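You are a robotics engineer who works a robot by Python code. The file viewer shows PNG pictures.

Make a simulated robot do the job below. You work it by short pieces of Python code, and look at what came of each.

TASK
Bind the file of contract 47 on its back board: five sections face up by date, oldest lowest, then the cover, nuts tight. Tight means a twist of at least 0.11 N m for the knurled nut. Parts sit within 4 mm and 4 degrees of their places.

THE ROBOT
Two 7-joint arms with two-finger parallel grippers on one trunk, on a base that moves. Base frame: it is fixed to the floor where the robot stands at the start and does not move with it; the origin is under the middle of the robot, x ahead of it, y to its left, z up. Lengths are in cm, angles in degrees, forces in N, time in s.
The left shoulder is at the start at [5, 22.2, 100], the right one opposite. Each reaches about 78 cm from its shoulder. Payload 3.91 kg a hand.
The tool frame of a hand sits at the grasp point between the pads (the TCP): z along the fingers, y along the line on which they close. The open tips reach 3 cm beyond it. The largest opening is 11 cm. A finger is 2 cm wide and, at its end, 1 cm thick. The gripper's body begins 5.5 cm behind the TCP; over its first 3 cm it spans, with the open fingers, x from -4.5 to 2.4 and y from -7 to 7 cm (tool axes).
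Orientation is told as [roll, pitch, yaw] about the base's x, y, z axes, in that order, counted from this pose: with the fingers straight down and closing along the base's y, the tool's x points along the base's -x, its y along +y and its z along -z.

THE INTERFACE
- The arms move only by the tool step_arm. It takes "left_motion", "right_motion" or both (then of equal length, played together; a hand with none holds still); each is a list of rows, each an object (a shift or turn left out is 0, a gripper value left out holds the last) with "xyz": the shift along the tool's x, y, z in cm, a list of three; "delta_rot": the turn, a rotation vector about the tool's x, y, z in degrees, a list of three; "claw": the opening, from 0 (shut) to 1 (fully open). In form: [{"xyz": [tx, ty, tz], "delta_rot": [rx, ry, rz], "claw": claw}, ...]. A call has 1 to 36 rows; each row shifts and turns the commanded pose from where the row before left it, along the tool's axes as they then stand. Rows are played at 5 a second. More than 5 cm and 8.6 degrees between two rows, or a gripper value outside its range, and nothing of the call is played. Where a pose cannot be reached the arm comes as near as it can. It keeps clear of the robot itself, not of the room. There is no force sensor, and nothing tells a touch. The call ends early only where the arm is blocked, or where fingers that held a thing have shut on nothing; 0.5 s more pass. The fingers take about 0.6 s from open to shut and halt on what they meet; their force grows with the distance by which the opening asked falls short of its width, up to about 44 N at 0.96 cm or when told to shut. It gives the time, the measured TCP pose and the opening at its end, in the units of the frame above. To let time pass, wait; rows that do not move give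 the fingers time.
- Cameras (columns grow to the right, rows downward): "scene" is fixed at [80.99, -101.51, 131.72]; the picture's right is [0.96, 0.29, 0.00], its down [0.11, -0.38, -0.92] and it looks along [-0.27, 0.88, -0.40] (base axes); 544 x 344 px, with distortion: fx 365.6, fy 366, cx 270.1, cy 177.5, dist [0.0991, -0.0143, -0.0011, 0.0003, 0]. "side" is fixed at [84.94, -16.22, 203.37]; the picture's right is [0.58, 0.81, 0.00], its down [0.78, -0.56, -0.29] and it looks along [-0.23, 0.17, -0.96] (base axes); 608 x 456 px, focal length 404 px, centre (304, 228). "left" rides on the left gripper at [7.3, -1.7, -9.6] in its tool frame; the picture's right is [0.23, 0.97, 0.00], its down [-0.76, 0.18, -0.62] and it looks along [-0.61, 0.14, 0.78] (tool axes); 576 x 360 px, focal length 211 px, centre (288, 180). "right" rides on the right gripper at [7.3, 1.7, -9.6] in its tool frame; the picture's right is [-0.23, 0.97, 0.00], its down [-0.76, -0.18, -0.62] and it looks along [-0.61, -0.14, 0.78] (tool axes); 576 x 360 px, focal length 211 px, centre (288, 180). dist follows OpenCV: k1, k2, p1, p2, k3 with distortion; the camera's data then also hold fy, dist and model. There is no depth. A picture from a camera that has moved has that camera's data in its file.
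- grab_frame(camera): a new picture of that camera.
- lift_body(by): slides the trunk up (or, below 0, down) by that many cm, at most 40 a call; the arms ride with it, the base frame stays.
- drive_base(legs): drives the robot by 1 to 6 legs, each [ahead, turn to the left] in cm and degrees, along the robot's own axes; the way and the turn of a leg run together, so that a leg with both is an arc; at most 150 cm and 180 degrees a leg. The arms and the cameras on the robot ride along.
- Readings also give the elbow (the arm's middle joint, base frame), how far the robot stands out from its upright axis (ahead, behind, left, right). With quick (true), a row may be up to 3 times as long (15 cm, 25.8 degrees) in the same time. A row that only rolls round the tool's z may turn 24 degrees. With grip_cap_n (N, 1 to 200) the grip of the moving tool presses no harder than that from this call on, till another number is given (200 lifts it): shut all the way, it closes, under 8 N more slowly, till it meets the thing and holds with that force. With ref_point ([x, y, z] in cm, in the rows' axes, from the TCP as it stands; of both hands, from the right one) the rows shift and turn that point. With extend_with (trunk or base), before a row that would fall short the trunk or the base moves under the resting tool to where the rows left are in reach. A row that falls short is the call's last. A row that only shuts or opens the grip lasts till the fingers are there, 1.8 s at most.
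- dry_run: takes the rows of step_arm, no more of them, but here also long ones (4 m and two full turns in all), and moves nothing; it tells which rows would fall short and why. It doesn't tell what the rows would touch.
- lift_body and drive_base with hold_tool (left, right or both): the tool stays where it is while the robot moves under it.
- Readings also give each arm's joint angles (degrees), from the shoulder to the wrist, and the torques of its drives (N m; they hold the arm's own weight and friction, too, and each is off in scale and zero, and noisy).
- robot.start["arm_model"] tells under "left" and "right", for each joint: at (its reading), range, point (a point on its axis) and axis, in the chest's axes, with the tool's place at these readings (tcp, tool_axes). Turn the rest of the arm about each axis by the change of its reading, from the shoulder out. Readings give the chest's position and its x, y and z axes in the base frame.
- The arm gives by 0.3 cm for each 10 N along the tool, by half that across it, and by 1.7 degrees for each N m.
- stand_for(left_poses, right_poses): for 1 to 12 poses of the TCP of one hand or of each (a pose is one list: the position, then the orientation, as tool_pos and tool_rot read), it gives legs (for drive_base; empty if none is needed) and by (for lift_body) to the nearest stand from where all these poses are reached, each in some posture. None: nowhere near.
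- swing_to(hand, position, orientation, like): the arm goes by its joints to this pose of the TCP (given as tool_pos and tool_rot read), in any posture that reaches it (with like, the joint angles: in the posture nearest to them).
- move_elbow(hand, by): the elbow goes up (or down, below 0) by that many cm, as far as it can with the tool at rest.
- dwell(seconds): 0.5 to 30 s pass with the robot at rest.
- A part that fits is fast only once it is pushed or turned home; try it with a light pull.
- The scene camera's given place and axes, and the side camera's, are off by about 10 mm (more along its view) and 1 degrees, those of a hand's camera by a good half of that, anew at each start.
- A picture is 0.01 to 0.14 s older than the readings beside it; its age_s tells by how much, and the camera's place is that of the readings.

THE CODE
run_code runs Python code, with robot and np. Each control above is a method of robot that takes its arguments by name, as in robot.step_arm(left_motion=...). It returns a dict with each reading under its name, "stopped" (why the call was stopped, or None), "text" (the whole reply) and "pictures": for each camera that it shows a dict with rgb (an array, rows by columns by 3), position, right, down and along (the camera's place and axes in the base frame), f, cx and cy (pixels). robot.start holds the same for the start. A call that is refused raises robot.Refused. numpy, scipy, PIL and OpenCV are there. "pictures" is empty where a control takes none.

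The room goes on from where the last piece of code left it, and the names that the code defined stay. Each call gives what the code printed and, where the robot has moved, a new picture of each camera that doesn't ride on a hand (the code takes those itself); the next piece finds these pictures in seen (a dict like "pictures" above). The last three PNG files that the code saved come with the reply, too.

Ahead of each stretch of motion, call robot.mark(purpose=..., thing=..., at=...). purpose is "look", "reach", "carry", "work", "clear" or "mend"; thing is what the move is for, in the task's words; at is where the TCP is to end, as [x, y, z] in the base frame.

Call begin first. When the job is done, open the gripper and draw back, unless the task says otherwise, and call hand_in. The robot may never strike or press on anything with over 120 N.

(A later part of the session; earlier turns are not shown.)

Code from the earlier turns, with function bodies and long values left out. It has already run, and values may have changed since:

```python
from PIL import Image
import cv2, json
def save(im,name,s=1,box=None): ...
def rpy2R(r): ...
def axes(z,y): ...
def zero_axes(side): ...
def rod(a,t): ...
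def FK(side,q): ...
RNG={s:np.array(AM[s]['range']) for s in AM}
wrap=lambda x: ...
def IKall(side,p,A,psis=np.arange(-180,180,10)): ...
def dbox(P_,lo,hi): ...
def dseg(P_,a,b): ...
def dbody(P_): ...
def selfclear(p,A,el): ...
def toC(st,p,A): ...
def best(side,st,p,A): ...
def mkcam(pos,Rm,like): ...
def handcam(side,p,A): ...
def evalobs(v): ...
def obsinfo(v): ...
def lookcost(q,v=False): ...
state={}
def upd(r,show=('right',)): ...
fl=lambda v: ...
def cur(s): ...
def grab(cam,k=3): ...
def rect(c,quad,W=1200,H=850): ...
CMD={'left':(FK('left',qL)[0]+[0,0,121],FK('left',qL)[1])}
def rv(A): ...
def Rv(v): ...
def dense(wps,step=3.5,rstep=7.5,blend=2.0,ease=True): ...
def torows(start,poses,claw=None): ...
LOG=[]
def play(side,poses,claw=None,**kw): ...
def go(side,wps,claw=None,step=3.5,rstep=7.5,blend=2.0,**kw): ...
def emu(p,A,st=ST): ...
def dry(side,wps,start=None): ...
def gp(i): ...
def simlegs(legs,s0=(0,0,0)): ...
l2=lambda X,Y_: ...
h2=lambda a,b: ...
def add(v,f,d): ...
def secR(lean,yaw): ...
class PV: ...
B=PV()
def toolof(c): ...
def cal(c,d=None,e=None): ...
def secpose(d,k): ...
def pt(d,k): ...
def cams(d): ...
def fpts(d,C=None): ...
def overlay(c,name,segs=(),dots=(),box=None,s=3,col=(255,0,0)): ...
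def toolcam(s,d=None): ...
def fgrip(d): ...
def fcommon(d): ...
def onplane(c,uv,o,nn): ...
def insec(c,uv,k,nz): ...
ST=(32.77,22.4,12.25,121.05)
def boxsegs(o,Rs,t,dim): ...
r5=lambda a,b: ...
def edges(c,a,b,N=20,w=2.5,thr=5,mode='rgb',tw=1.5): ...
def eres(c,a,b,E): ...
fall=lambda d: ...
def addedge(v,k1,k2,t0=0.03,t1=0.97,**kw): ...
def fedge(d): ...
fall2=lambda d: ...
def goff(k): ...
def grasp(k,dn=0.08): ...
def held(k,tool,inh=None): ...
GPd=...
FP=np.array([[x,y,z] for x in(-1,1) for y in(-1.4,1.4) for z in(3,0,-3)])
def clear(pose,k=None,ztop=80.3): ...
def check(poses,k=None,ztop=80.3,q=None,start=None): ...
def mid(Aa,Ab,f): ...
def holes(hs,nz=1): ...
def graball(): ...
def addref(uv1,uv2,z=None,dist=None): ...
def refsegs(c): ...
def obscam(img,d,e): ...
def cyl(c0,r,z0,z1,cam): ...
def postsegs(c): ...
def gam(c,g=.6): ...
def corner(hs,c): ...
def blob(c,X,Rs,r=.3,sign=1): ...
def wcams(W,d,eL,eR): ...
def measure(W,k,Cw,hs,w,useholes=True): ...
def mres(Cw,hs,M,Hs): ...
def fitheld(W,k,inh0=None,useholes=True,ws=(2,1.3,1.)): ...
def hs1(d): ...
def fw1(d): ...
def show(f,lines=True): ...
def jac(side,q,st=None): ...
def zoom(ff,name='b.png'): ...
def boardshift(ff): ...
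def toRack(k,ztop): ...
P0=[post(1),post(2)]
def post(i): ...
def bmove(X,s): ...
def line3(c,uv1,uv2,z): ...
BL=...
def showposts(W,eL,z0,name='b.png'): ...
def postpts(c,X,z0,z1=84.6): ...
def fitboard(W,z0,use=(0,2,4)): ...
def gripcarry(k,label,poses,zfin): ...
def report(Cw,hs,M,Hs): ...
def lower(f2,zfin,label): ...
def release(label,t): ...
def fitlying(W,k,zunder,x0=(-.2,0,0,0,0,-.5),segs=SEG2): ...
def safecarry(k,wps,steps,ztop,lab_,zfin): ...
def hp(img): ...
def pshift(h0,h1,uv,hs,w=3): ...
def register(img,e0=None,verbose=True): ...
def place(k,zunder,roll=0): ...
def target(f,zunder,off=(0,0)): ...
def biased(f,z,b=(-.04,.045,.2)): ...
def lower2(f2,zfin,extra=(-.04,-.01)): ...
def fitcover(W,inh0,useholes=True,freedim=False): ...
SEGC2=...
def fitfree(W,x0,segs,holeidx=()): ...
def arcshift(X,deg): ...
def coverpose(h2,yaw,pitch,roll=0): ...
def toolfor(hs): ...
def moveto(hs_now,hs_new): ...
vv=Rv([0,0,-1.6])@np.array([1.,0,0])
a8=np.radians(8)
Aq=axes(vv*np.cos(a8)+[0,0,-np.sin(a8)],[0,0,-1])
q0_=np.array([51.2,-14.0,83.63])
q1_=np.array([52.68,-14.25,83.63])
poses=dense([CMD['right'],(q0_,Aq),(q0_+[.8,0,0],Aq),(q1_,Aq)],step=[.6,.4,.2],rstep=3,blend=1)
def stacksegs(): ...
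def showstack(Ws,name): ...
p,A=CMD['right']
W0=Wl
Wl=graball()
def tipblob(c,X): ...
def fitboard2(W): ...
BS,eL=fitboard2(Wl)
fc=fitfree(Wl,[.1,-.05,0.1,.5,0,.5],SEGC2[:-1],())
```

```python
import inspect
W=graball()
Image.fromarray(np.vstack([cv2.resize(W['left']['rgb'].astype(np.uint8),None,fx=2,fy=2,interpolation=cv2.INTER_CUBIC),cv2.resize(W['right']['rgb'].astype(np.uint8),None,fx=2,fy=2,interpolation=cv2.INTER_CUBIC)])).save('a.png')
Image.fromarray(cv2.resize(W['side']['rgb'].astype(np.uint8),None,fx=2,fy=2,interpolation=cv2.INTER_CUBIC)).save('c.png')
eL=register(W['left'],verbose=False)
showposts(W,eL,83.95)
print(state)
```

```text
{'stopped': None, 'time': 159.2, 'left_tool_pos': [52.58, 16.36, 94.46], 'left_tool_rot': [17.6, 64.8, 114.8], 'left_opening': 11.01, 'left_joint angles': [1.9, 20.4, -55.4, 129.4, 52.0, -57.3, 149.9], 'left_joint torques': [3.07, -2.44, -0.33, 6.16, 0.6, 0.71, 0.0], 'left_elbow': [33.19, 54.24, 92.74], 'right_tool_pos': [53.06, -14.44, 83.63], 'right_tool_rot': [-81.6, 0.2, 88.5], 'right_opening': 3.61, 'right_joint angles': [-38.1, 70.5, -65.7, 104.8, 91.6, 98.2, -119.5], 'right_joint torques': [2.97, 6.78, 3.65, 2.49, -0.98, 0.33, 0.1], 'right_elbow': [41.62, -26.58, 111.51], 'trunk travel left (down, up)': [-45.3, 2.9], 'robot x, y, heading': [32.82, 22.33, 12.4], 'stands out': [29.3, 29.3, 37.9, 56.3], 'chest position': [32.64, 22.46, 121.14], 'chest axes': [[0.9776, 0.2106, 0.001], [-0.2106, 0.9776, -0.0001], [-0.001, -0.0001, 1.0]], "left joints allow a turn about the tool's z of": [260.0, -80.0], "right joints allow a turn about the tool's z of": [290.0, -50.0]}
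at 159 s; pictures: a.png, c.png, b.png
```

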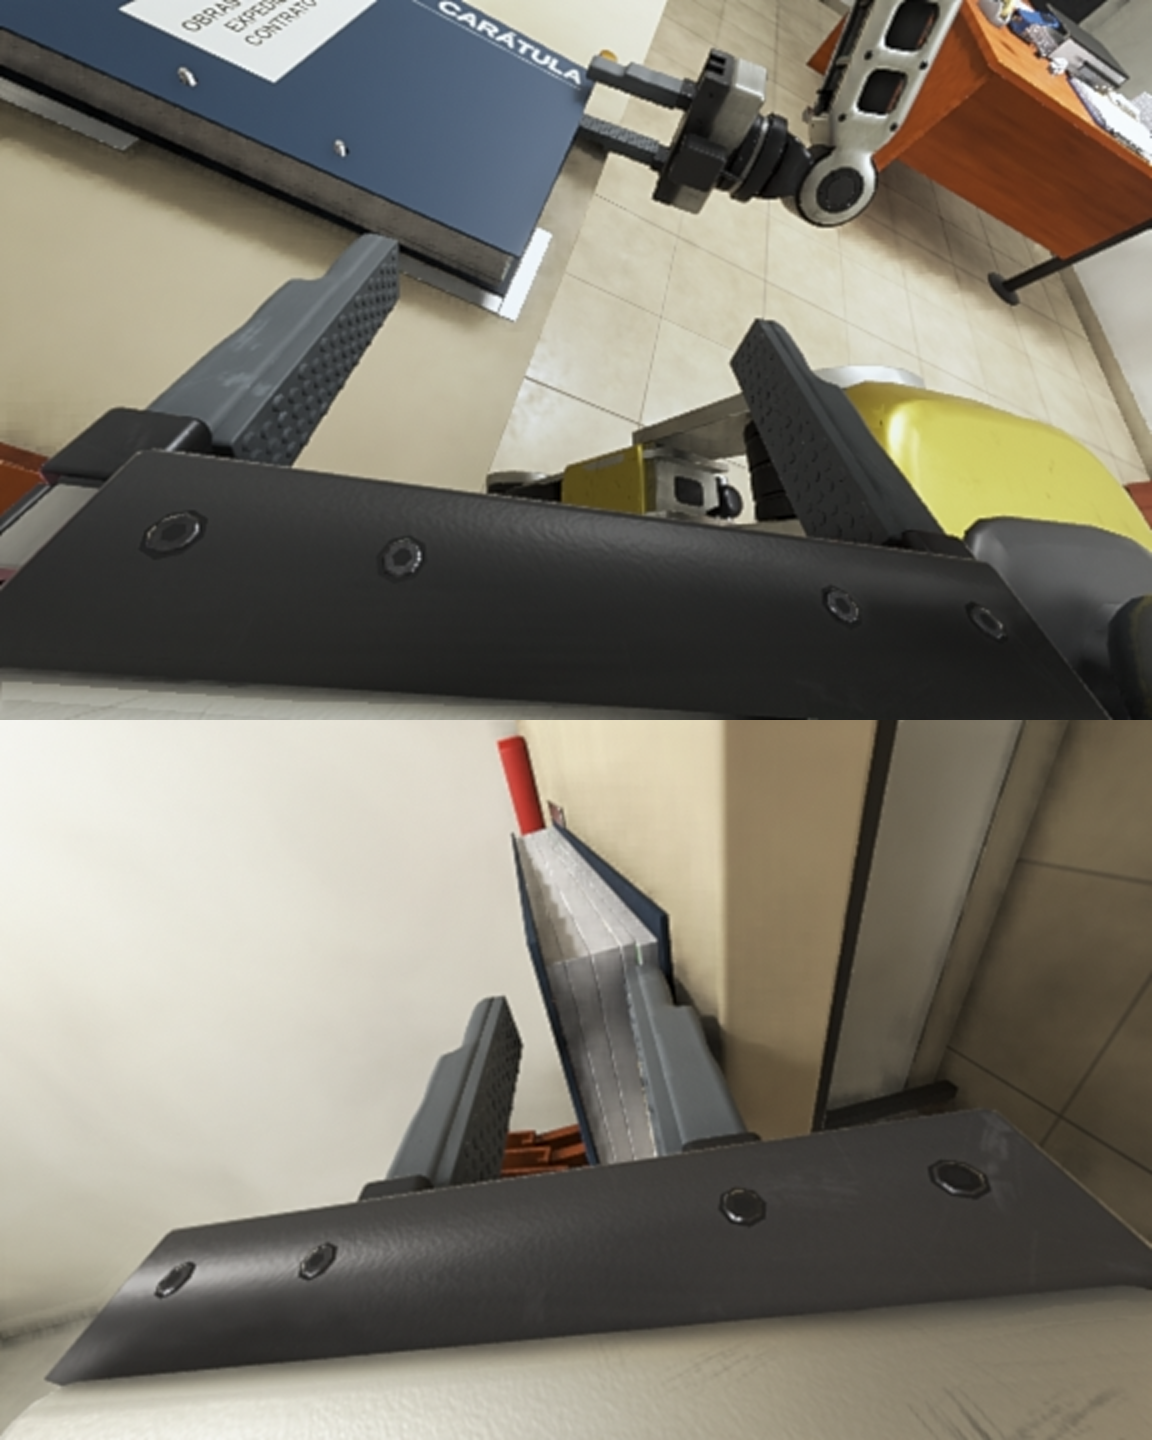

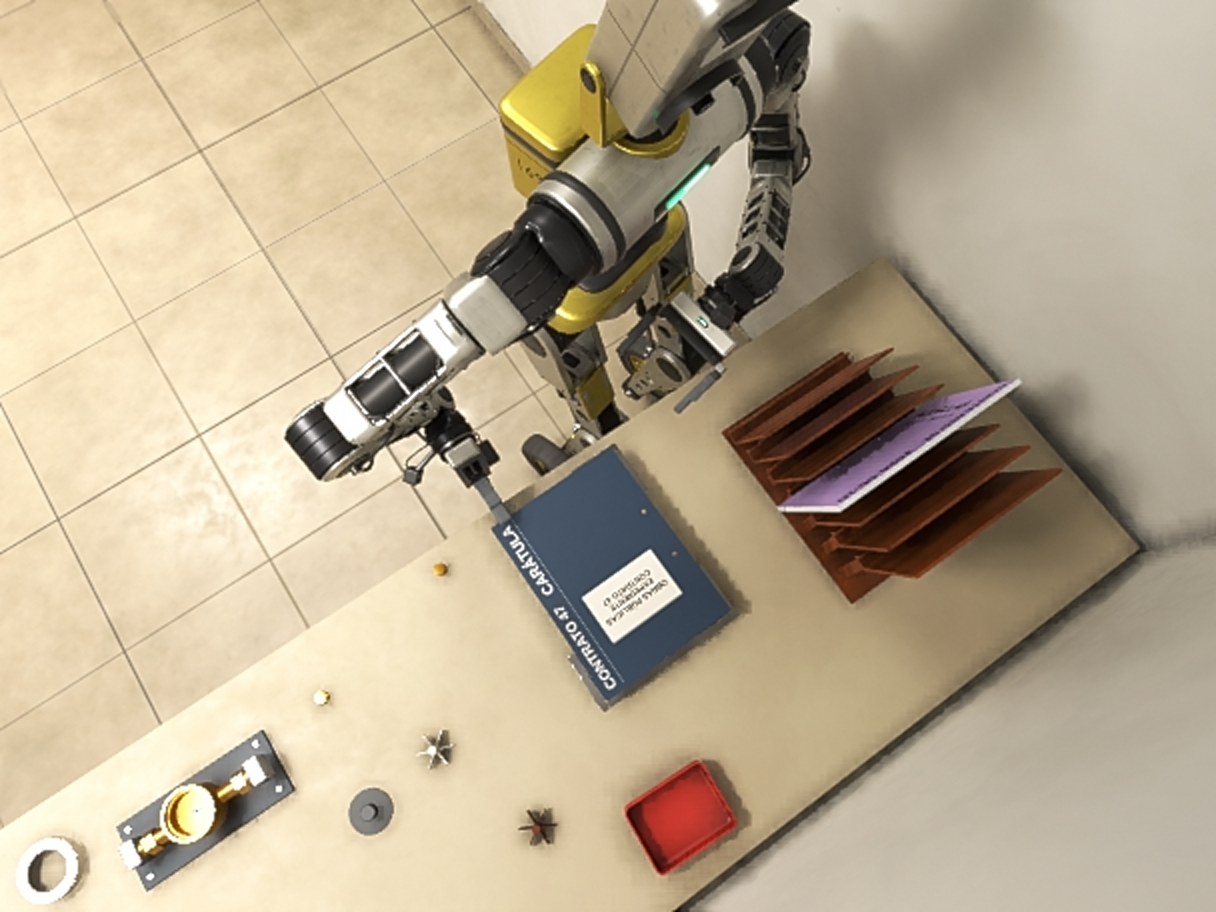

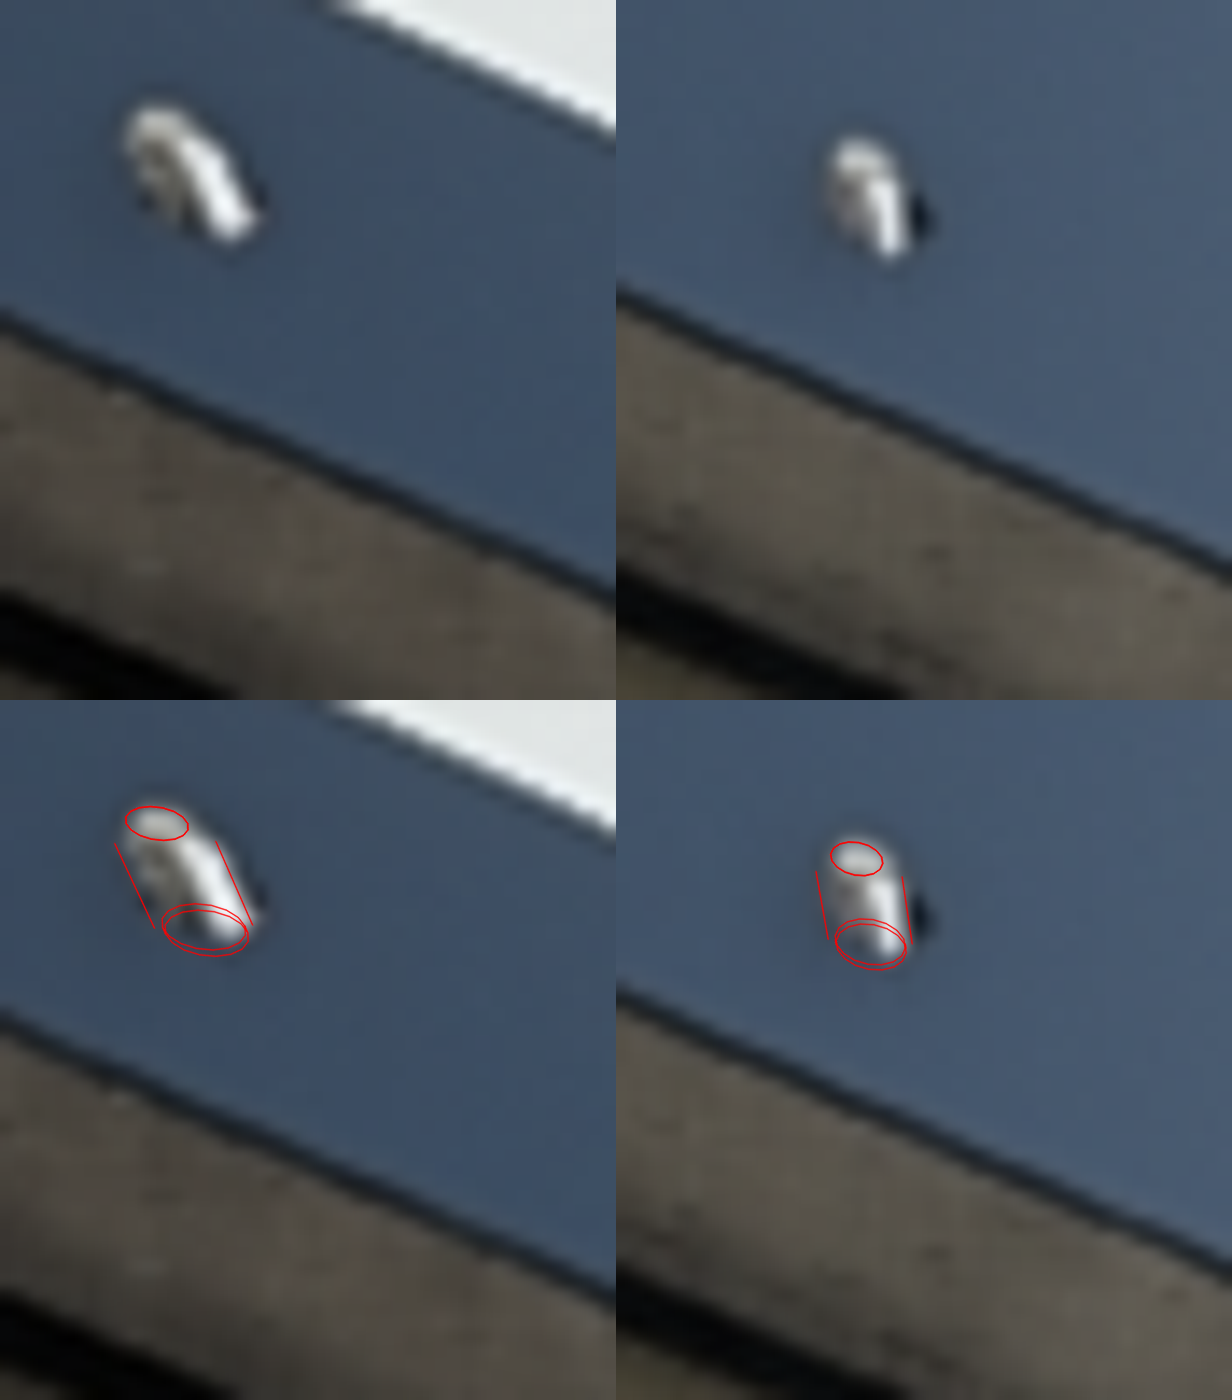

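```python
BS,eL=fitboard2(W); print(BS,post(1),post(2))
Fc=fitfree(W,[0,0,.1,.5,0,.3],SEGC2[:-1],())
hs=Fc['hs']; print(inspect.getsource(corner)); print(SEGC2)
for a in [(1,1,1),(1,-1,1),(-1,1,1),(-1,-1,1)]: print(a,corner(hs,a))
print(holes(hs), [h-post(i) for h in holes(hs) for i in (1,2)])
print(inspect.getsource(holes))
print(FP.min(0),FP.max(0),GPd.min(0),GPd.max(0))
```

```text
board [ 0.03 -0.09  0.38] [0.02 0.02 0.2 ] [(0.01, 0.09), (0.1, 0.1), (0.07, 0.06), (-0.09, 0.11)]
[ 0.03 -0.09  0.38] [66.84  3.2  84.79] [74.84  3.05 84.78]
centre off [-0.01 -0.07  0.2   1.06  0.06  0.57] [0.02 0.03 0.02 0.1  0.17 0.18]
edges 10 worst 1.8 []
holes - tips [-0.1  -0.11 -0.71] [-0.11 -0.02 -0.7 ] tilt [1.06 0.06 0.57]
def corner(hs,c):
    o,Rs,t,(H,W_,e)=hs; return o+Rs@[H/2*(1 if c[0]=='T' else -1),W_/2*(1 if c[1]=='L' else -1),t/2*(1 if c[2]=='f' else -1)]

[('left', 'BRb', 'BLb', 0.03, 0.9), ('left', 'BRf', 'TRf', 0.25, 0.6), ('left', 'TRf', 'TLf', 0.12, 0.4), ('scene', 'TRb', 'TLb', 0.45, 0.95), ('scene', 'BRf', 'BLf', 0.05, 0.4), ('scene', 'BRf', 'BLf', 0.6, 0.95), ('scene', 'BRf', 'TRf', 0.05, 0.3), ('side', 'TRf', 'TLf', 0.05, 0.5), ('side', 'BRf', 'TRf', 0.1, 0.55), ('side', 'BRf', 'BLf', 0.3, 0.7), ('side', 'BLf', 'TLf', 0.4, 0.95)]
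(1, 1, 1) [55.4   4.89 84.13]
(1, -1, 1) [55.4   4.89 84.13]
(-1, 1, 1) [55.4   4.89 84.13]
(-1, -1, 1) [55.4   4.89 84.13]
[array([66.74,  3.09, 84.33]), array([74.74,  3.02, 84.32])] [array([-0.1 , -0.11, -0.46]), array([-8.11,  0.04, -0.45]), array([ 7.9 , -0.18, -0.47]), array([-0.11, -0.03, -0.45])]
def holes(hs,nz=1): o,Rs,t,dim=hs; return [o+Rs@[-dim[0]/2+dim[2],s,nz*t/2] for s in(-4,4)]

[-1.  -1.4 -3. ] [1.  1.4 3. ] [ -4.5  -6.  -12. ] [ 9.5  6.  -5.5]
at 159 s; pictures: none, as the robot has not moved
```

```python
cn=corner(hs,'TRf'); print(cn,corner(hs,'TLf'))
A=CMD['right'][1]
pe=np.array([53.75,cn[1]-1.0-0.3+0.12+0.05,86.45])
wps=[(np.array([52.5,-14.4,83.8]),A),(np.array([52.45,-18.5,84.9]),A),(np.array([52.9,-18.55,86.3]),A),(pe,A)]
poses=dense([CMD['right']]+wps,1.6,7.5,1.5)
for p,_ in poses: print(p, 'lower tip top',p+3*A[:,2]+1.8*A[:,1])
print(dry('right',poses)['text'][:300])
robot.mark(purpose='mend',thing='cover hanging on the posts',at=fl(pe))
play('right',poses)
W=graball(); BS,eL=fitboard2(W); Fc=fitfree(W,Fc['s'],SEGC2[:-1],())
Image.fromarray(np.vstack([cv2.resize(W['left']['rgb'][:120,220:412].astype(np.uint8),None,fx=6,fy=6,interpolation=cv2.INTER_CUBIC),cv2.resize(W['right']['rgb'][40:220,200:488].astype(np.uint8),None,fx=4,fy=4,interpolation=cv2.INTER_CUBIC)])).save('a.png')
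```

```text
[ 55.21 -17.11  83.97] [ 85.91 -17.38  83.93]
[ 53.17 -14.3   83.7 ] lower tip top [ 55.89 -14.38  81.5 ]
[ 52.58 -15.04  83.96] lower tip top [ 55.3  -15.11  81.76]
[ 52.48 -16.37  84.33] lower tip top [ 55.2  -16.44  82.13]
[ 52.47 -17.72  84.74] lower tip top [ 55.19 -17.8   82.54]
[ 52.71 -18.45  85.56] lower tip top [ 55.43 -18.52  83.36]
[ 53.37 -18.37  86.32] lower tip top [ 56.09 -18.44  84.12]
[ 53.75 -18.24  86.45] lower tip top [ 56.47 -18.32  84.25]
every row is in reach
t 161.0 right [53.72, -18.3, 86.55] [-82.0, -0.1, 88.6] open 3.64 q [-41.4, 78.5, -65.2, 106.3, 93.9, 101.7, -113.0] el [44.09, -27.37, 114.79]
  read-cmd [-0.03 -0.06  0.1 ] [ 0.1 -0.   0.2] chest [32.87, 22.53, 121.15] tq [-1.3, 7.07, -0.77, 1.56, -0.38, 0.93, -0.03]
board [ 0.05 -0.1   0.28] [0.02 0.02 0.2 ] [(0.01, 0.09), (0.1, 0.09), (0.02, 0.11), (-0.02, 0.16)]
centre off [-0.11 -0.08  0.22  0.99  0.05  0.63] [0.02 0.03 0.02 0.11 0.17 0.18]
edges 10 worst 2.3 []
holes - tips [-0.21 -0.12 -0.71] [-0.22 -0.03 -0.71] tilt [0.99 0.05 0.63]
at 161 s; pictures: scene, side, a.png
```

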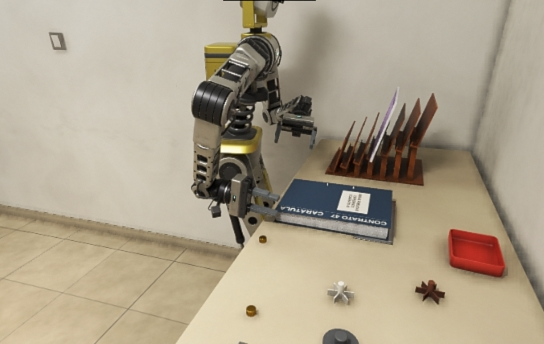

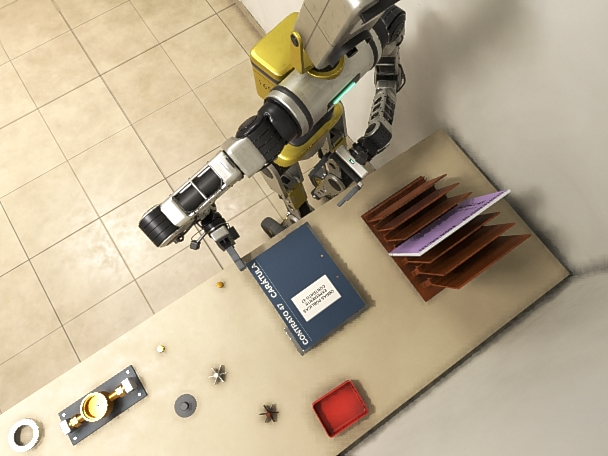

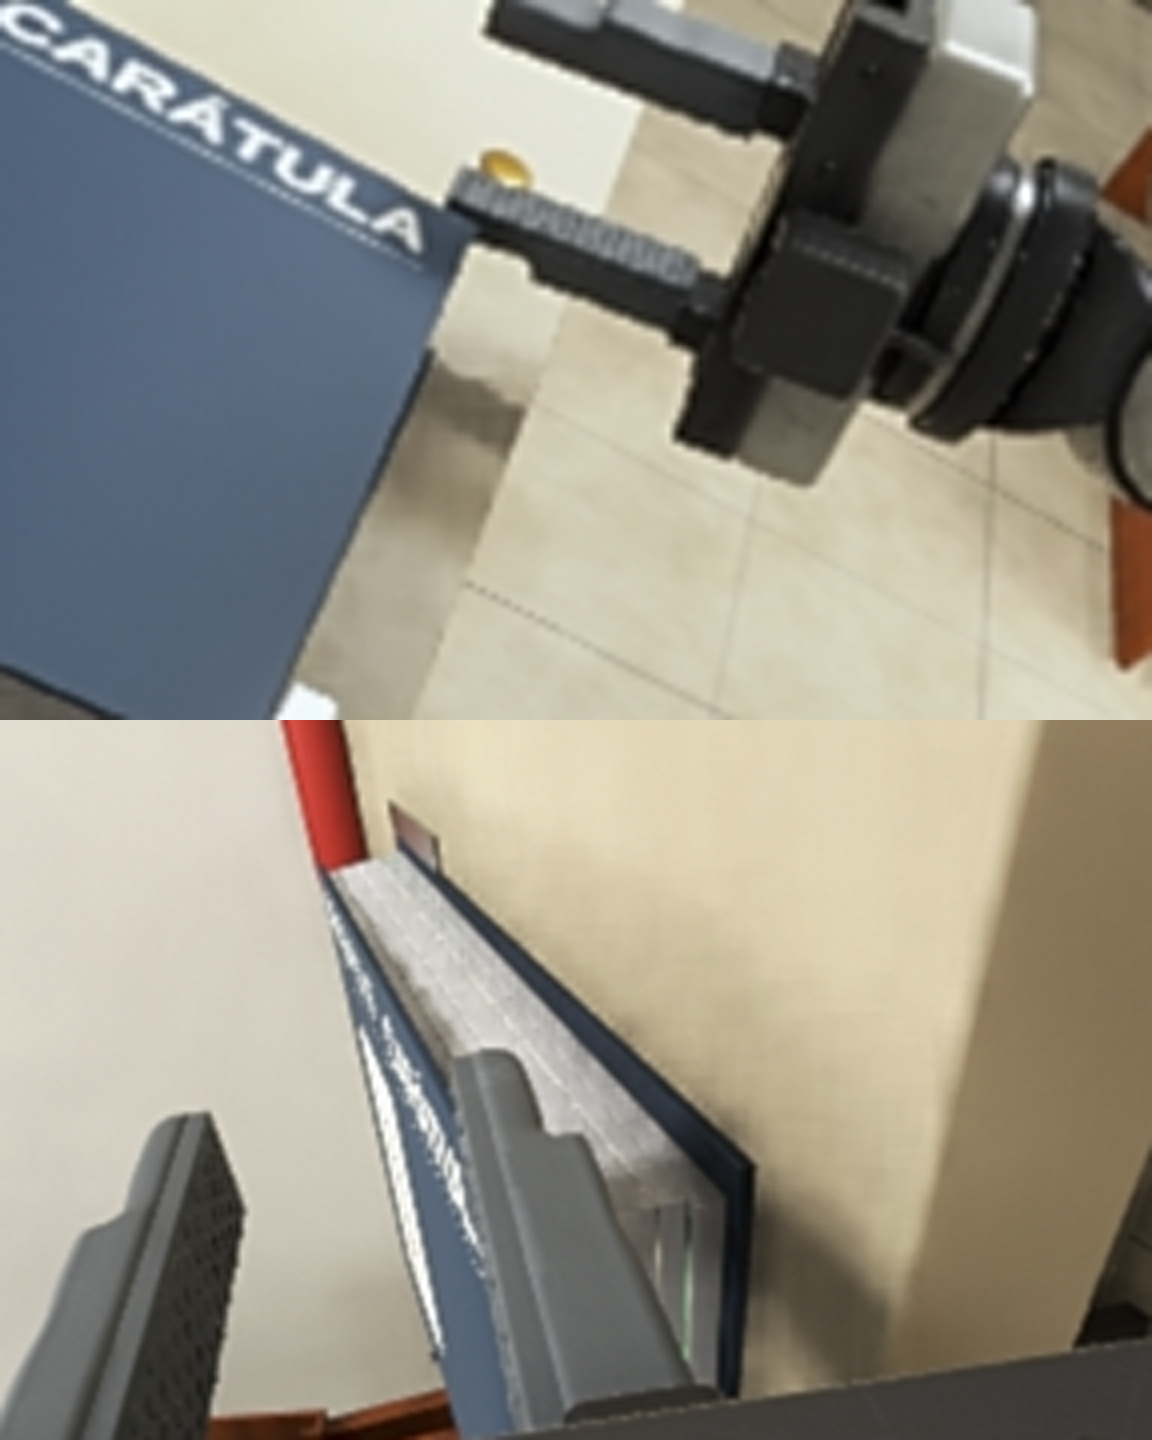

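```python
print(eL, state['left_tool_pos'])
showposts(W,eL,83.95)
```

```text
[ 0.02  0.04  0.   -0.06 -0.07 -0.01] [52.5, 16.26, 94.42]
at 161 s; pictures: b.png
```

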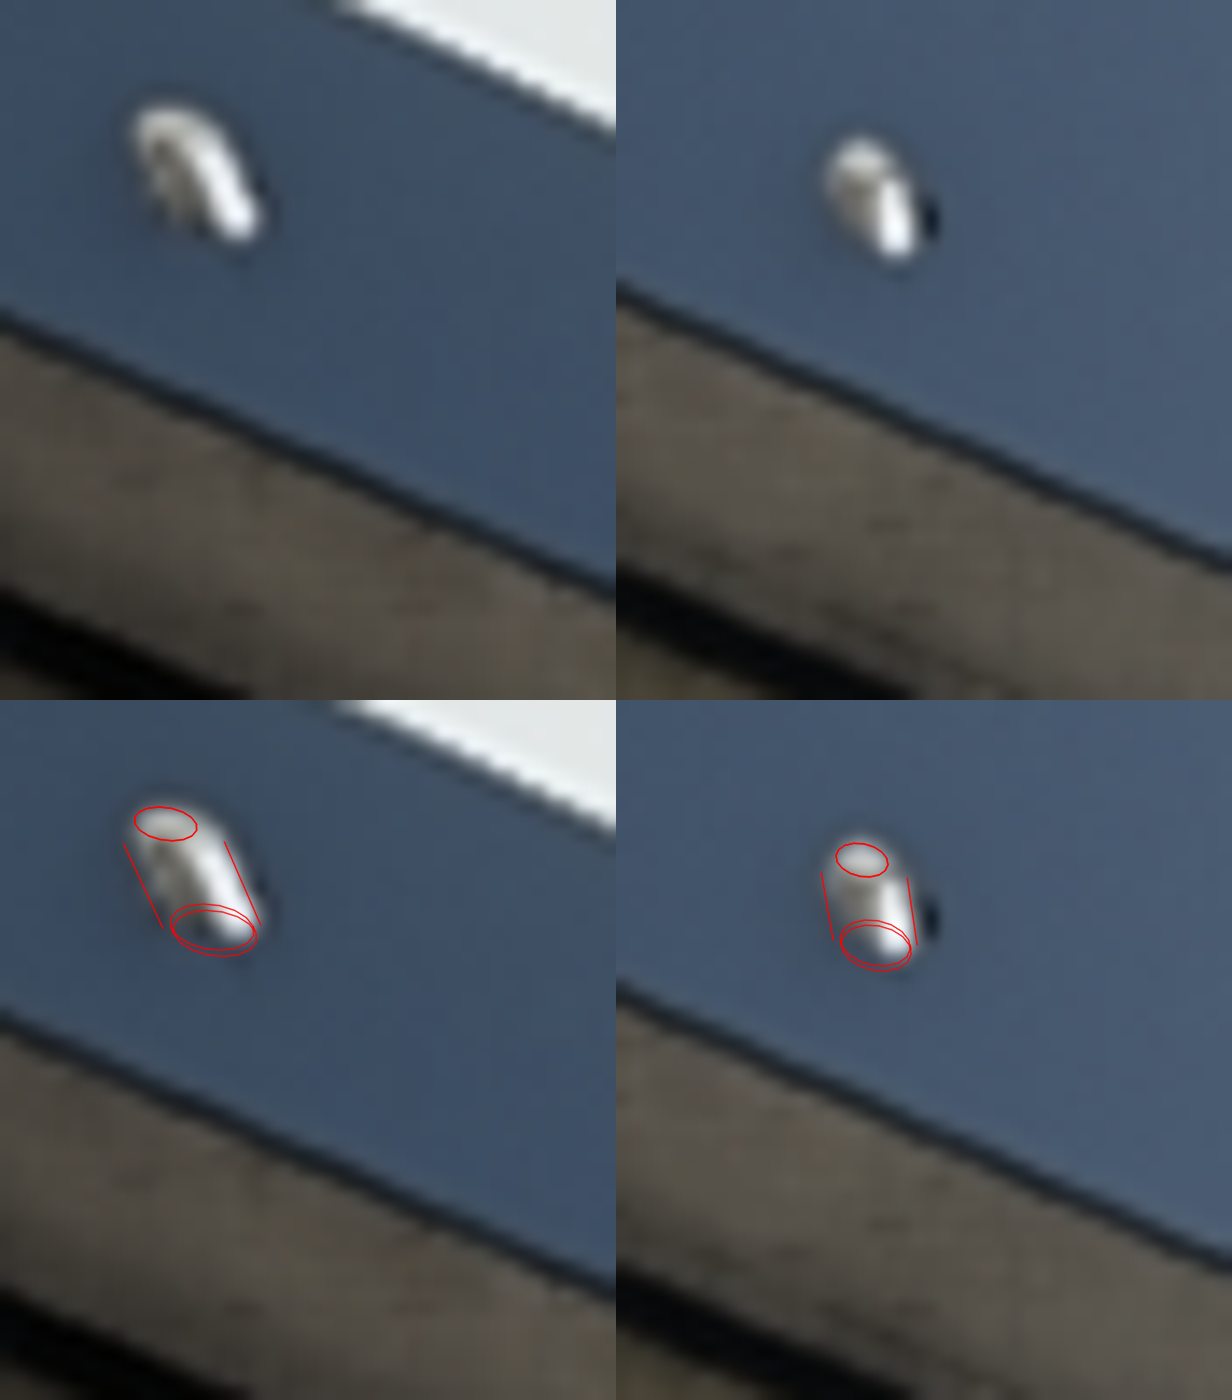

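```python
Wref=W
def nudge(d,n=3):
    p,A=CMD['right']; play('right',[(p+np.array(d)*(i+1)/n,A) for i in range(n)])
def covlook():
    global W,BS,eL,Fc
    W=graball(); BS,eL=fitboard2(W); Fc=fitfree(W,Fc['s'],SEGC2[:-1],()); print(corner(Fc['hs'],'TRf'))
    a=Wref['left']['rgb'].astype(float); b=W['left']['rgb'].astype(float)
    I=np.vstack([b[:170,:384],np.clip(128+3*(b-a),0,255)[:170,:384]]).astype(np.uint8)
    Image.fromarray(cv2.resize(I,None,fx=3.5,fy=3.5,interpolation=cv2.INTER_CUBIC)).save('a.png')
robot.mark(purpose='work',thing='cover: nudge its holes onto the posts\' centres',at=fl(CMD['right'][0]+[.04,.36,0]))
nudge([.04,.36,0],4); covlook()
```

```text
t 162.0 right [53.87, -18.02, 86.56] [-82.0, 0.0, 88.6] open 3.64 q [-41.3, 78.3, -65.2, 106.7, 93.8, 101.7, -113.7] el [43.84, -27.41, 114.75]
  read-cmd [ 0.08 -0.14  0.11] [-0.   0.   0.2] chest [32.86, 22.51, 121.15] tq [-1.25, 6.48, -0.47, 1.87, -0.55, 0.77, 0.02]
board [ 0.03 -0.08  0.22] [0.02 0.02 0.2 ] [(0.03, 0.06), (0.14, 0.08), (-0.01, 0.11), (0.02, 0.18)]
centre off [-0.1  -0.06  0.05  0.16  0.04  0.43] [0.02 0.03 0.02 0.11 0.17 0.18]
edges 10 worst 2.5 []
holes - tips [-0.17 -0.09 -1.01] [-0.17 -0.03 -1.  ] tilt [0.16 0.04 0.43]
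[ 55.04 -17.01  83.98]
at 162 s; pictures: scene, side, a.png
```

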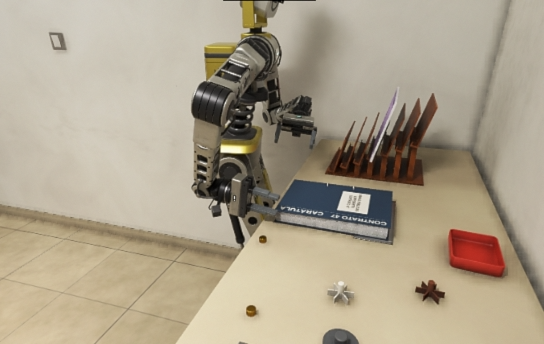

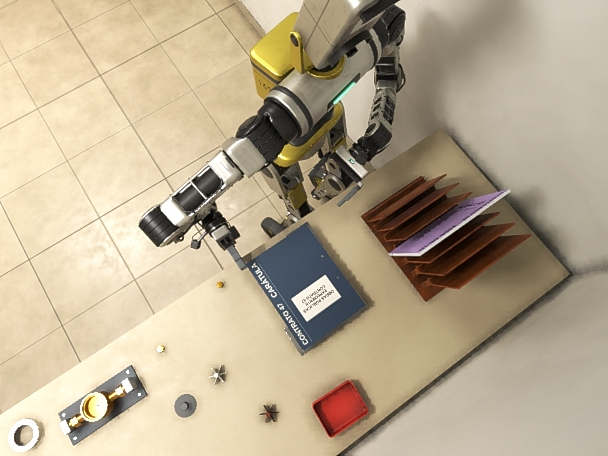

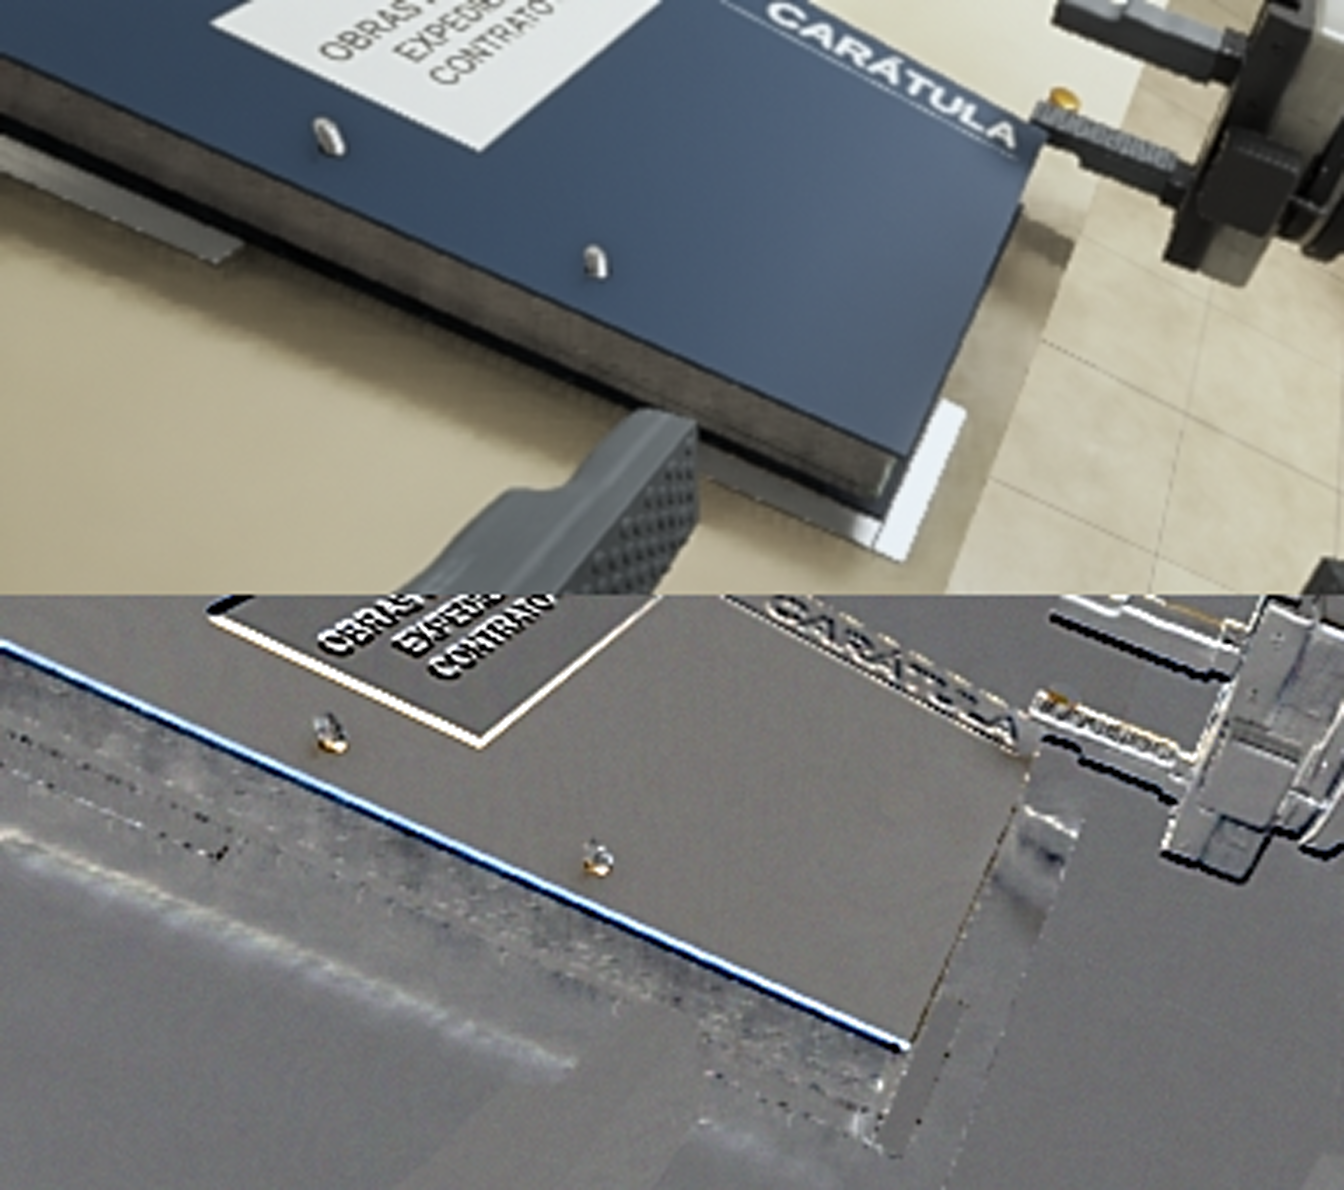

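```python
print(RNG['right'].T)
Av=lambda yaw: rpy2R([0,0,yaw])
n1=np.array(B.v['nut1']); n2=np.array(B.v['nut2']); print(n1,n2)
for zc in (121.05,117,114,111):
    st=(ST[0],ST[1],ST[2],zc); print('chest',zc)
    for nm,p in [('n1',[*n1[:2],83.35]),('n2',[*n2[:2],83.35]),('p1',[66.84,3.2,87.2]),('p1up',[66.84,3.2,90]),('p2',[74.84,3.05,87.2])]:
        pc,Ac=toC(st,p,Av(0)); s=IKall('right',pc,Ac,np.arange(-180,180,4))
        s=[x for x in s if x[0][5]>0]
        s.sort(key=lambda x:-min((x[0]-RNG['right'][:,0])[:6].min(),(RNG['right'][:,1]-x[0])[:6].min()))
        print(' ',nm,len(s),[(x[0].round(),round(selfclear(pc,Ac,x[2]),1)) for x in s[:1]])
    pc,Ac=toC(st,*CMD['left']); s=IKall('left',pc,Ac,np.arange(-180,180,4)); q=np.array(state['left_joint angles'])
    print('  left',min(s,key=lambda x:np.linalg.norm(x[0]-q))[:2] if s else None)
for y in range(0,360,30): print(y,{k:round(float(v),1) for k,v in clear((np.array([66.84,3.2,87.5]),Av(y)),None,83.95).items()})
print(cal(W['left'])['position'])
```

```text
[[ -66.  -23. -147.    2. -164. -115. -172.]
 [ 170.  147.  147.  144.  164.  115.  172.]]
[ 55.17 -26.79  80.69] [ 60.75 -50.92  80.69]
chest 121.05
  n1 82 [(array([  -3.,  113.,  -75.,  111.,  -80.,   10., -172.]), np.float64(27.7))]
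  n2 0 []
  p1 27 [(array([  91.,   67., -126.,  129., -114.,   63.,  -99.]), np.float64(16.2))]
  p1up 26 [(array([  99.,   68., -129.,  132., -110.,   65., -100.]), np.float64(16.2))]
  p2 28 [(array([  84.,   62., -113.,  113., -104.,   65., -114.]), np.float64(24.2))]
  left (array([  2.02,  20.35, -55.38, 129.62,  51.96, -57.52, 150.2 ]), np.float64(14.383711454102126))
chest 117
  n1 67 [(array([ 68.,  15., 113., 116., 116.,  85.,  56.]), np.float64(23.0))]
  n2 74 [(array([  39.,   88., -106.,   29.,  -26.,   62.,  116.]), np.float64(28.5))]
  p1 27 [(array([ -52.,  134.,   16.,  134., -102.,   41.,  -92.]), np.float64(16.2))]
  p1up 25 [(array([-44., 137.,  11., 136., -94.,  39., -96.]), np.float64(16.5))]
  p2 28 [(array([  93.,   64., -116.,  116.,  -99.,   69., -114.]), np.float64(23.8))]
  left (array([  4.49,  17.31, -54.06, 135.14,  49.98, -64.57, 157.45]), np.float64(8.859407417315197))
chest 114
  n1 65 [(array([122.,  37., 118., 119.,  85.,  37.,  46.]), np.float64(25.2))]
  n2 111 [(array([-26.,  96., -49.,  36., -17.,  61., 115.]), np.float64(28.5))]
  p1 25 [(array([-43., 137.,  11., 136., -93.,  39., -97.]), np.float64(16.6))]
  p1up 25 [(array([ -36.,  137.,   10.,  137.,  -85.,   40., -103.]), np.float64(16.7))]
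  p2 27 [(array([ 100.,   65., -118.,  118.,  -95.,   71., -115.]), np.float64(23.3))]
  left (array([  6.47,  13.76, -52.58, 138.57,  49.2 , -70.75, 162.3 ]), np.float64(5.427528720542))
chest 111
  n1 59 [(array([130.,  34., 113., 121.,  77.,  35.,  51.]), np.float64(24.8))]
  n2 111 [(array([-26., 102., -59.,  40.,  -6.,  61., 111.]), np.float64(28.5))]
  p1 25 [(array([ -35.,  137.,   10.,  137.,  -85.,   41., -103.]), np.float64(16.6))]
  p1up 25 [(array([ -27.,  141.,    7.,  138.,  -74.,   40., -111.]), np.float64(15.5))]
  p2 27 [(array([ 107.,   66., -120.,  120.,  -91.,   74., -115.]), np.float64(23.0))]
  left (array([ 12.31,  11.83, -53.21, 141.36,  49.58, -74.16, 169.95]), np.float64(2.0519713549045946))
0 {'sec': 12.7, 'rest': 12.5, 'table': 4.5, 'posts': 0.6, 'stack': 0.6, 'left': 6.4, 'body': 15.7}
30 {'sec': 14.2, 'rest': 11.1, 'table': 4.5, 'posts': 0.0, 'stack': 0.6, 'left': 6.8, 'body': 15.6}
60 {'sec': 15.4, 'rest': 12.6, 'table': 4.5, 'posts': -0.3, 'stack': 0.6, 'left': 5.4, 'body': 18.8}
90 {'sec': 13.0, 'rest': 13.9, 'table': 4.5, 'posts': 0.2, 'stack': 0.6, 'left': 6.2, 'body': 19.2}
120 {'sec': 13.0, 'rest': 11.6, 'table': 4.5, 'posts': -0.3, 'stack': 0.6, 'left': 8.1, 'body': 17.7}
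150 {'sec': 13.9, 'rest': 11.4, 'table': 4.5, 'posts': -0.1, 'stack': 0.6, 'left': 6.7, 'body': 18.8}
180 {'sec': 14.0, 'rest': 12.5, 'table': 4.5, 'posts': 0.6, 'stack': 0.6, 'left': 5.2, 'body': 20.7}
210 {'sec': 12.1, 'rest': 12.4, 'table': 4.5, 'posts': 0.0, 'stack': 0.6, 'left': 6.6, 'body': 18.3}
240 {'sec': 10.8, 'rest': 10.3, 'table': 4.5, 'posts': -0.3, 'stack': 0.6, 'left': 6.2, 'body': 17.9}
270 {'sec': 11.5, 'rest': 9.1, 'table': 4.5, 'posts': 0.2, 'stack': 0.6, 'left': 6.8, 'body': 19.2}
300 {'sec': 13.7, 'rest': 9.5, 'table': 4.5, 'posts': -0.3, 'stack': 0.6, 'left': 3.1, 'body': 18.9}
330 {'sec': 14.0, 'rest': 12.2, 'table': 4.5, 'posts': -0.1, 'stack': 0.6, 'left': 2.8, 'body': 17.2}
[ 54.77  21.63 103.92]
at 162 s; pictures: none, as the robot has not moved
```

```python
def trace(poses,q=None,st=None,side='right'):
    q=np.array(state[side+'_joint angles']) if q is None else q; Q=[];E=[]
    for p,A in poses:
        pc,Ac=toC(st or ST,p,A); s=IKall(side,pc,Ac,np.arange(-180,180,1.))
        if not s: print('unreachable',p); break
        x=min(s,key=lambda x:np.linalg.norm(x[0]-q)); q=x[0]; Q.append(q); E.append(x[2])
    return np.array(Q),np.array(E)
np.set_printoptions(linewidth=160)
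p0,A0=CMD['right']
for yaw in (88,130,180):
    An=Av(yaw); ph=np.r_[n1[:2],88.5]
    wps=[(p0+[-.2,-2.0,1.0],A0),(np.array([54.5,-24,89.5]),mid(A0,An,.55)),(ph,An)]
    poses=dense([CMD['right']]+wps,3.5,8,2)
    Q,E=trace(poses); print(yaw,len(poses)); print(np.c_[Q,E][::2].round())
    print(dry('right',poses)['text'][:300])
# how the real arm chose its elbow so far, against my prediction
print([ (np.round(l[2]['right_joint angles']),np.round(l[2]['right_elbow'])) for l in LOG[-12:] if l[0]=='right'])
```

```text
88 13
[[ -41.   80.  -66.  107.   95.  102. -113.    1.  -51.   -6.]
 [ -66.   -2.   46.  113.  -38.   33.  -19.  -22.  -23.  -13.]
 [ -66.   -1.   54.  121.  -81.   35.   26.  -22.  -24.  -13.]
 [ -66.    7.   59.  125. -104.   48.   56.  -21.  -28.  -13.]
 [ -66.   18.   61.  125. -113.   65.   72.  -20.  -33.  -12.]
 [ -66.   31.   60.  120. -115.   78.   82.  -17.  -39.  -11.]
 [ -66.   38.   58.  117. -114.   85.   85.  -15.  -42.  -10.]]
every row is in reach
130 14
[[ -41.   80.  -66.  107.   95.  102. -113.    1.  -51.   -6.]
 [ -58.   89.  -54.  111.   97.   98. -111.    4.  -52.   -2.]
 [ -62.  104.  -58.  116.  103.   92. -109.   10.  -52.    2.]
 [ -64.  117.  -61.  120.  105.   84. -105.   16.  -50.    4.]
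 [ -66.  129.  -63.  121.  105.   72. -101.   21.  -47.    6.]
 [ -66.  137.  -62.  120.  101.   57.  -95.   24.  -44.    7.]
 [ -66.  143.  -59.  117.   93.   43.  -88.   26.  -42.    8.]]
every row is in reach
180 18
[[ -40.   80.  -67.  107.   94.  103. -113.    1.  -51.   -6.]
 [ -48.   87.  -64.  108.   94.  100. -113.    3.  -52.   -3.]
 [ -50.   96.  -66.  109.   93.   94. -116.    6.  -52.    0.]
 [ -52.  105.  -68.  111.   91.   87. -119.   10.  -51.    3.]
 [ -54.  114.  -68.  112.   90.   79. -122.   14.  -50.    5.]
 [ -58.  122.  -67.  114.   90.   72. -125.   18.  -48.    7.]
 [ -61.  130.  -65.  115.   90.   62. -128.   21.  -46.    8.]
 [ -65.  138.  -62.  116.   91.   53. -132.   24.  -44.    8.]
 [ -66.  143.  -59.  117.   92.   43. -136.   26.  -42.    8.]]
every row is in reach
[(array([  -8.,   69.,  -94.,  110.,   94.,  109., -137.]), array([ 46., -25., 109.])), (array([ -27.,   64.,  -80.,  106.,   85.,  110., -138.]), array([ 41., -25., 108.])), (array([ -37.,   65.,  -67.,  106.,   84.,  105., -134.]), array([ 40., -26., 109.])), (array([ -38.,   66.,  -66.,  110.,   88.,  104., -128.]), array([ 40., -26., 110.])), (array([ -38.,   70.,  -66.,  108.,   88.,  102., -124.]), array([ 42., -26., 111.])), (array([ -37.,   68.,  -66.,  106.,   87.,  102., -123.]), array([ 41., -26., 110.])), (array([ -40.,   68.,  -67.,  102.,   86.,  106., -119.]), array([ 41., -26., 111.])), (array([ -38.,   70.,  -66.,  104.,   91.,   99., -119.]), array([ 41., -26., 111.])), (array([ -38.,   70.,  -66.,  104.,   91.,   99., -119.]), array([ 42., -26., 111.])), (array([ -38.,   70.,  -66.,  105.,   92.,   98., -120.]), array([ 42., -27., 112.])), (array([ -41.,   78.,  -65.,  106.,   94.,  102., -113.]), array([ 44., -27., 115.])), (array([ -41.,   78.,  -65.,  107.,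   94.,  102., -114.]), array([ 44., -27., 115.]))]
at 162 s; pictures: scene, side
```

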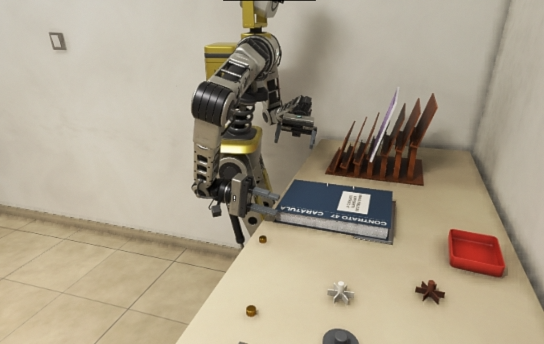

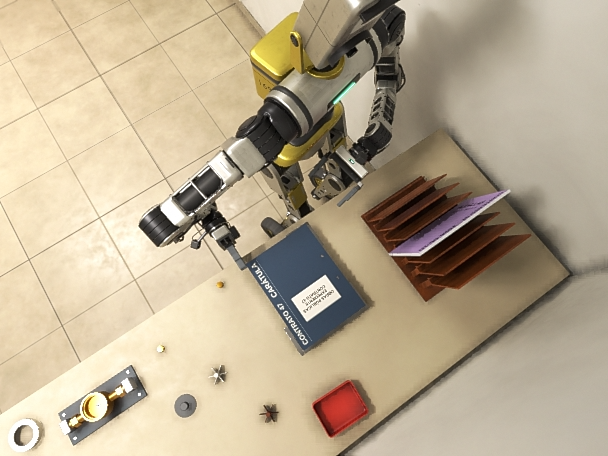

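```python
for nm,p in [('n1',[*n1[:2],83.35]),('p1',[66.84,3.2,87.2]),('p2',[74.84,3.05,87.2])]:
    pc,Ac=toC(ST,p,Av(180)); s=IKall('right',pc,Ac,np.arange(-180,180,12)); print(nm)
    for x in s:
        if x[0][4]>-20 : print('  ',x[3],x[0].round(),x[2].round())
for yaw,yaw2 in ((88,88),(130,200),(180,240)):
    An=Av(yaw); ph=np.r_[n1[:2],88.5]
    wps=[(p0+[-.2,-2.0,1.0],A0),(np.array([54.5,-24,89.5]),mid(A0,An,.55)),(ph,An),(np.r_[n1[:2],83.35],An),(np.r_[n1[:2],89],An),(np.array([66.84,3.2,89.5]),Av(yaw2)),(np.array([66.84,3.2,87.3]),Av(yaw2))]+[(np.array([66.84,3.2,87.3]),Av(yaw2-a)) for a in range(30,361,30)]
    print(yaw,dry('right',wps)['text'][:900])
```

```text
n1
   -180 [ 102.   40.  132.  111.  100.   40. -139.] [ 27. -42.   3.]
   -168 [ 112.   46.  132.  111.   96.   30. -142.] [ 24. -45.   6.]
   -156 [ 124.   53.  130.  111.   90.   20. -143.] [ 20. -47.   8.]
   -156 [ -56.  127.  -50.  111.   90.   20. -143.] [ 20. -47.   8.]
   -144 [ 137.   59.  126.  111.   80.   10. -140.] [ 15. -48.  10.]
   -144 [ -43.  121.  -54.  111.   80.   10. -140.] [ 15. -48.  10.]
   -132 [154.  64. 118. 111.   1.   2. -67.] [ 11. -50.  10.]
   -132 [-26. 116. -62. 111.   1.   2. -67.] [ 11. -50.  10.]
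   -120 [  -3.  113.  -75.  111.  100.  -10. -172.] [  6. -50.  10.]
   -108 [  23.  111.  -92.  111.   90.  -20. -169.] [  1. -51.   8.]
   -96 [  48.  113. -109.  111.   84.  -30. -170.] [ -3. -50.   6.]
   -84 [  69.  117. -121.  111.   80.  -40. -172.] [ -7. -49.   3.]
   -36 [-62.  38.  49. 111.  61. -78. 172.] [-14. -42. -12.]
   -36 [ 118.  142. -131.  111.   61.  -78.  172.] [-14. -42. -12.]
   -24 [-53.  32.  51. 111.  55. -87. 167.] [-14. -39. -16.]
   -12 [-44.  26.  53. 111.  48. -94. 161.] [-12. -37. -20.]
   0 [ -35.   20.   57.  111.   41. -101.  154.] [-10. -34. -23.]
   12 [ -27.   15.   61.  111.   32. -107.  145.] [ -7. -32. -26.]
   24 [ -18.   11.   66.  111.   22. -112.  136.] [ -3. -30. -28.]
   36 [  -8.    7.   72.  111.   11. -115.  125.] [  1. -28. -29.]
   60 [  11.    3.   84.  111.  -11. -115.  103.] [ 11. -26. -29.]
   72 [ 20.   3.  91. 111. 158. 112. -87.] [ 15. -26. -28.]
   84 [ 30.   4.  97. 111. 148. 107. -97.] [ 20. -26. -26.]
   96 [  40.    5.  104.  111.  139.  102. -105.] [ 23. -27. -23.]
   108 [  49.    8.  110.  111.  132.   95. -112.] [ 27. -28. -20.]
   120 [  58.   12.  115.  111.  125.   87. -119.] [ 29. -30. -16.]
   132 [  67.   16.  120.  111.  119.   78. -124.] [ 30. -32. -12.]
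   144 [  76.   21.  124.  111.  114.   69. -129.] [ 31. -35.  -8.]
   156 [  85.   27.  127.  111.  109.   60. -133.] [ 31. -37.  -4.]
   168 [  93.   33.  130.  111.  105.   50. -136.] [ 29. -40.   0.]
p1
   -144 [-60. 144.  11. 129.  68. -29. -79.] [ 27. -39.  11.]
   -132 [-63. 134.  18. 129.  69. -39. -86.] [ 25. -43.   8.]
   -108 [  97.   64. -134.  129.   66.  -60.  -97.] [ 19. -48.   0.]
   -96 [  73.   70. -107.  129.   64.  -70. -102.] [ 16. -49.  -4.]
   -84 [  42.   70.  -72.  129.   60.  -79. -108.] [ 14. -49.  -9.]
   -72 [  19.   64.  -45.  129.   56.  -89. -114.] [ 11. -48. -13.]
   -60 [   6.   55.  -29.  129.   51.  -98. -120.] [  9. -46. -17.]
   -48 [  -0.   45.  -18.  129.   45. -106. -128.] [  7. -43. -21.]
   -36 [  -4.   35.  -10.  129.   37. -113. -136.] [  5. -39. -25.]
p2
   -144 [ -61.  146.   14.  113.   98.  -28. -111.] [ 28. -38.  10.]
   -132 [ -65.  137.   23.  113.   90.  -38. -109.] [ 26. -42.   8.]
   -120 [ 108.   52. -145.  113.   84.  -49. -110.] [ 24. -45.   4.]
   -108 [  96.   59. -128.  113.   79.  -59. -112.] [ 22. -47.   1.]
   -96 [  78.   63. -105.  113.   74.  -68. -114.] [ 20. -48.  -4.]
   -84 [  55.   64.  -78.  113.   68.  -78. -118.] [ 18. -48.  -8.]
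   -72 [  36.   60.  -55.  113.   63.  -87. -122.] [ 16. -47. -13.]
   -60 [  24.   53.  -37.  113.   56.  -96. -127.] [ 14. -45. -17.]
   -48 [  16.   44.  -24.  113.   48. -104. -134.] [ 13. -42. -21.]
   -36 [  12.   35.  -15.  113.   40. -111. -141.] [ 12. -39. -24.]
88 right hand would fall short: row 15, 16, 17, 18, 19 (row 15: joint 6, 7 at its end (1 is at the shoulder); short by 0.1 cm and 18.0 degrees; another posture of the arm reaches the last pose; with extend_with the robot looks for a place from which the rows are in reach)
130 right hand would fall short: row 17, 18, 19 (row 17: joint 1, 7 at its end (1 is at the shoulder); short by 0.3 cm and 16.0 degrees; another posture of the arm reaches the last pose; with extend_with the robot looks for a place from which the rows are in reach)
180 right hand would fall short: row 18, 19 (row 18: joint 1, 7 at its end (1 is at the shoulder); short by 0.1 cm and 6.0 degrees; another posture of the arm reaches the last pose; with extend_with the robot looks for a place from which the rows are in reach)
at 162 s; pictures: scene, side
```

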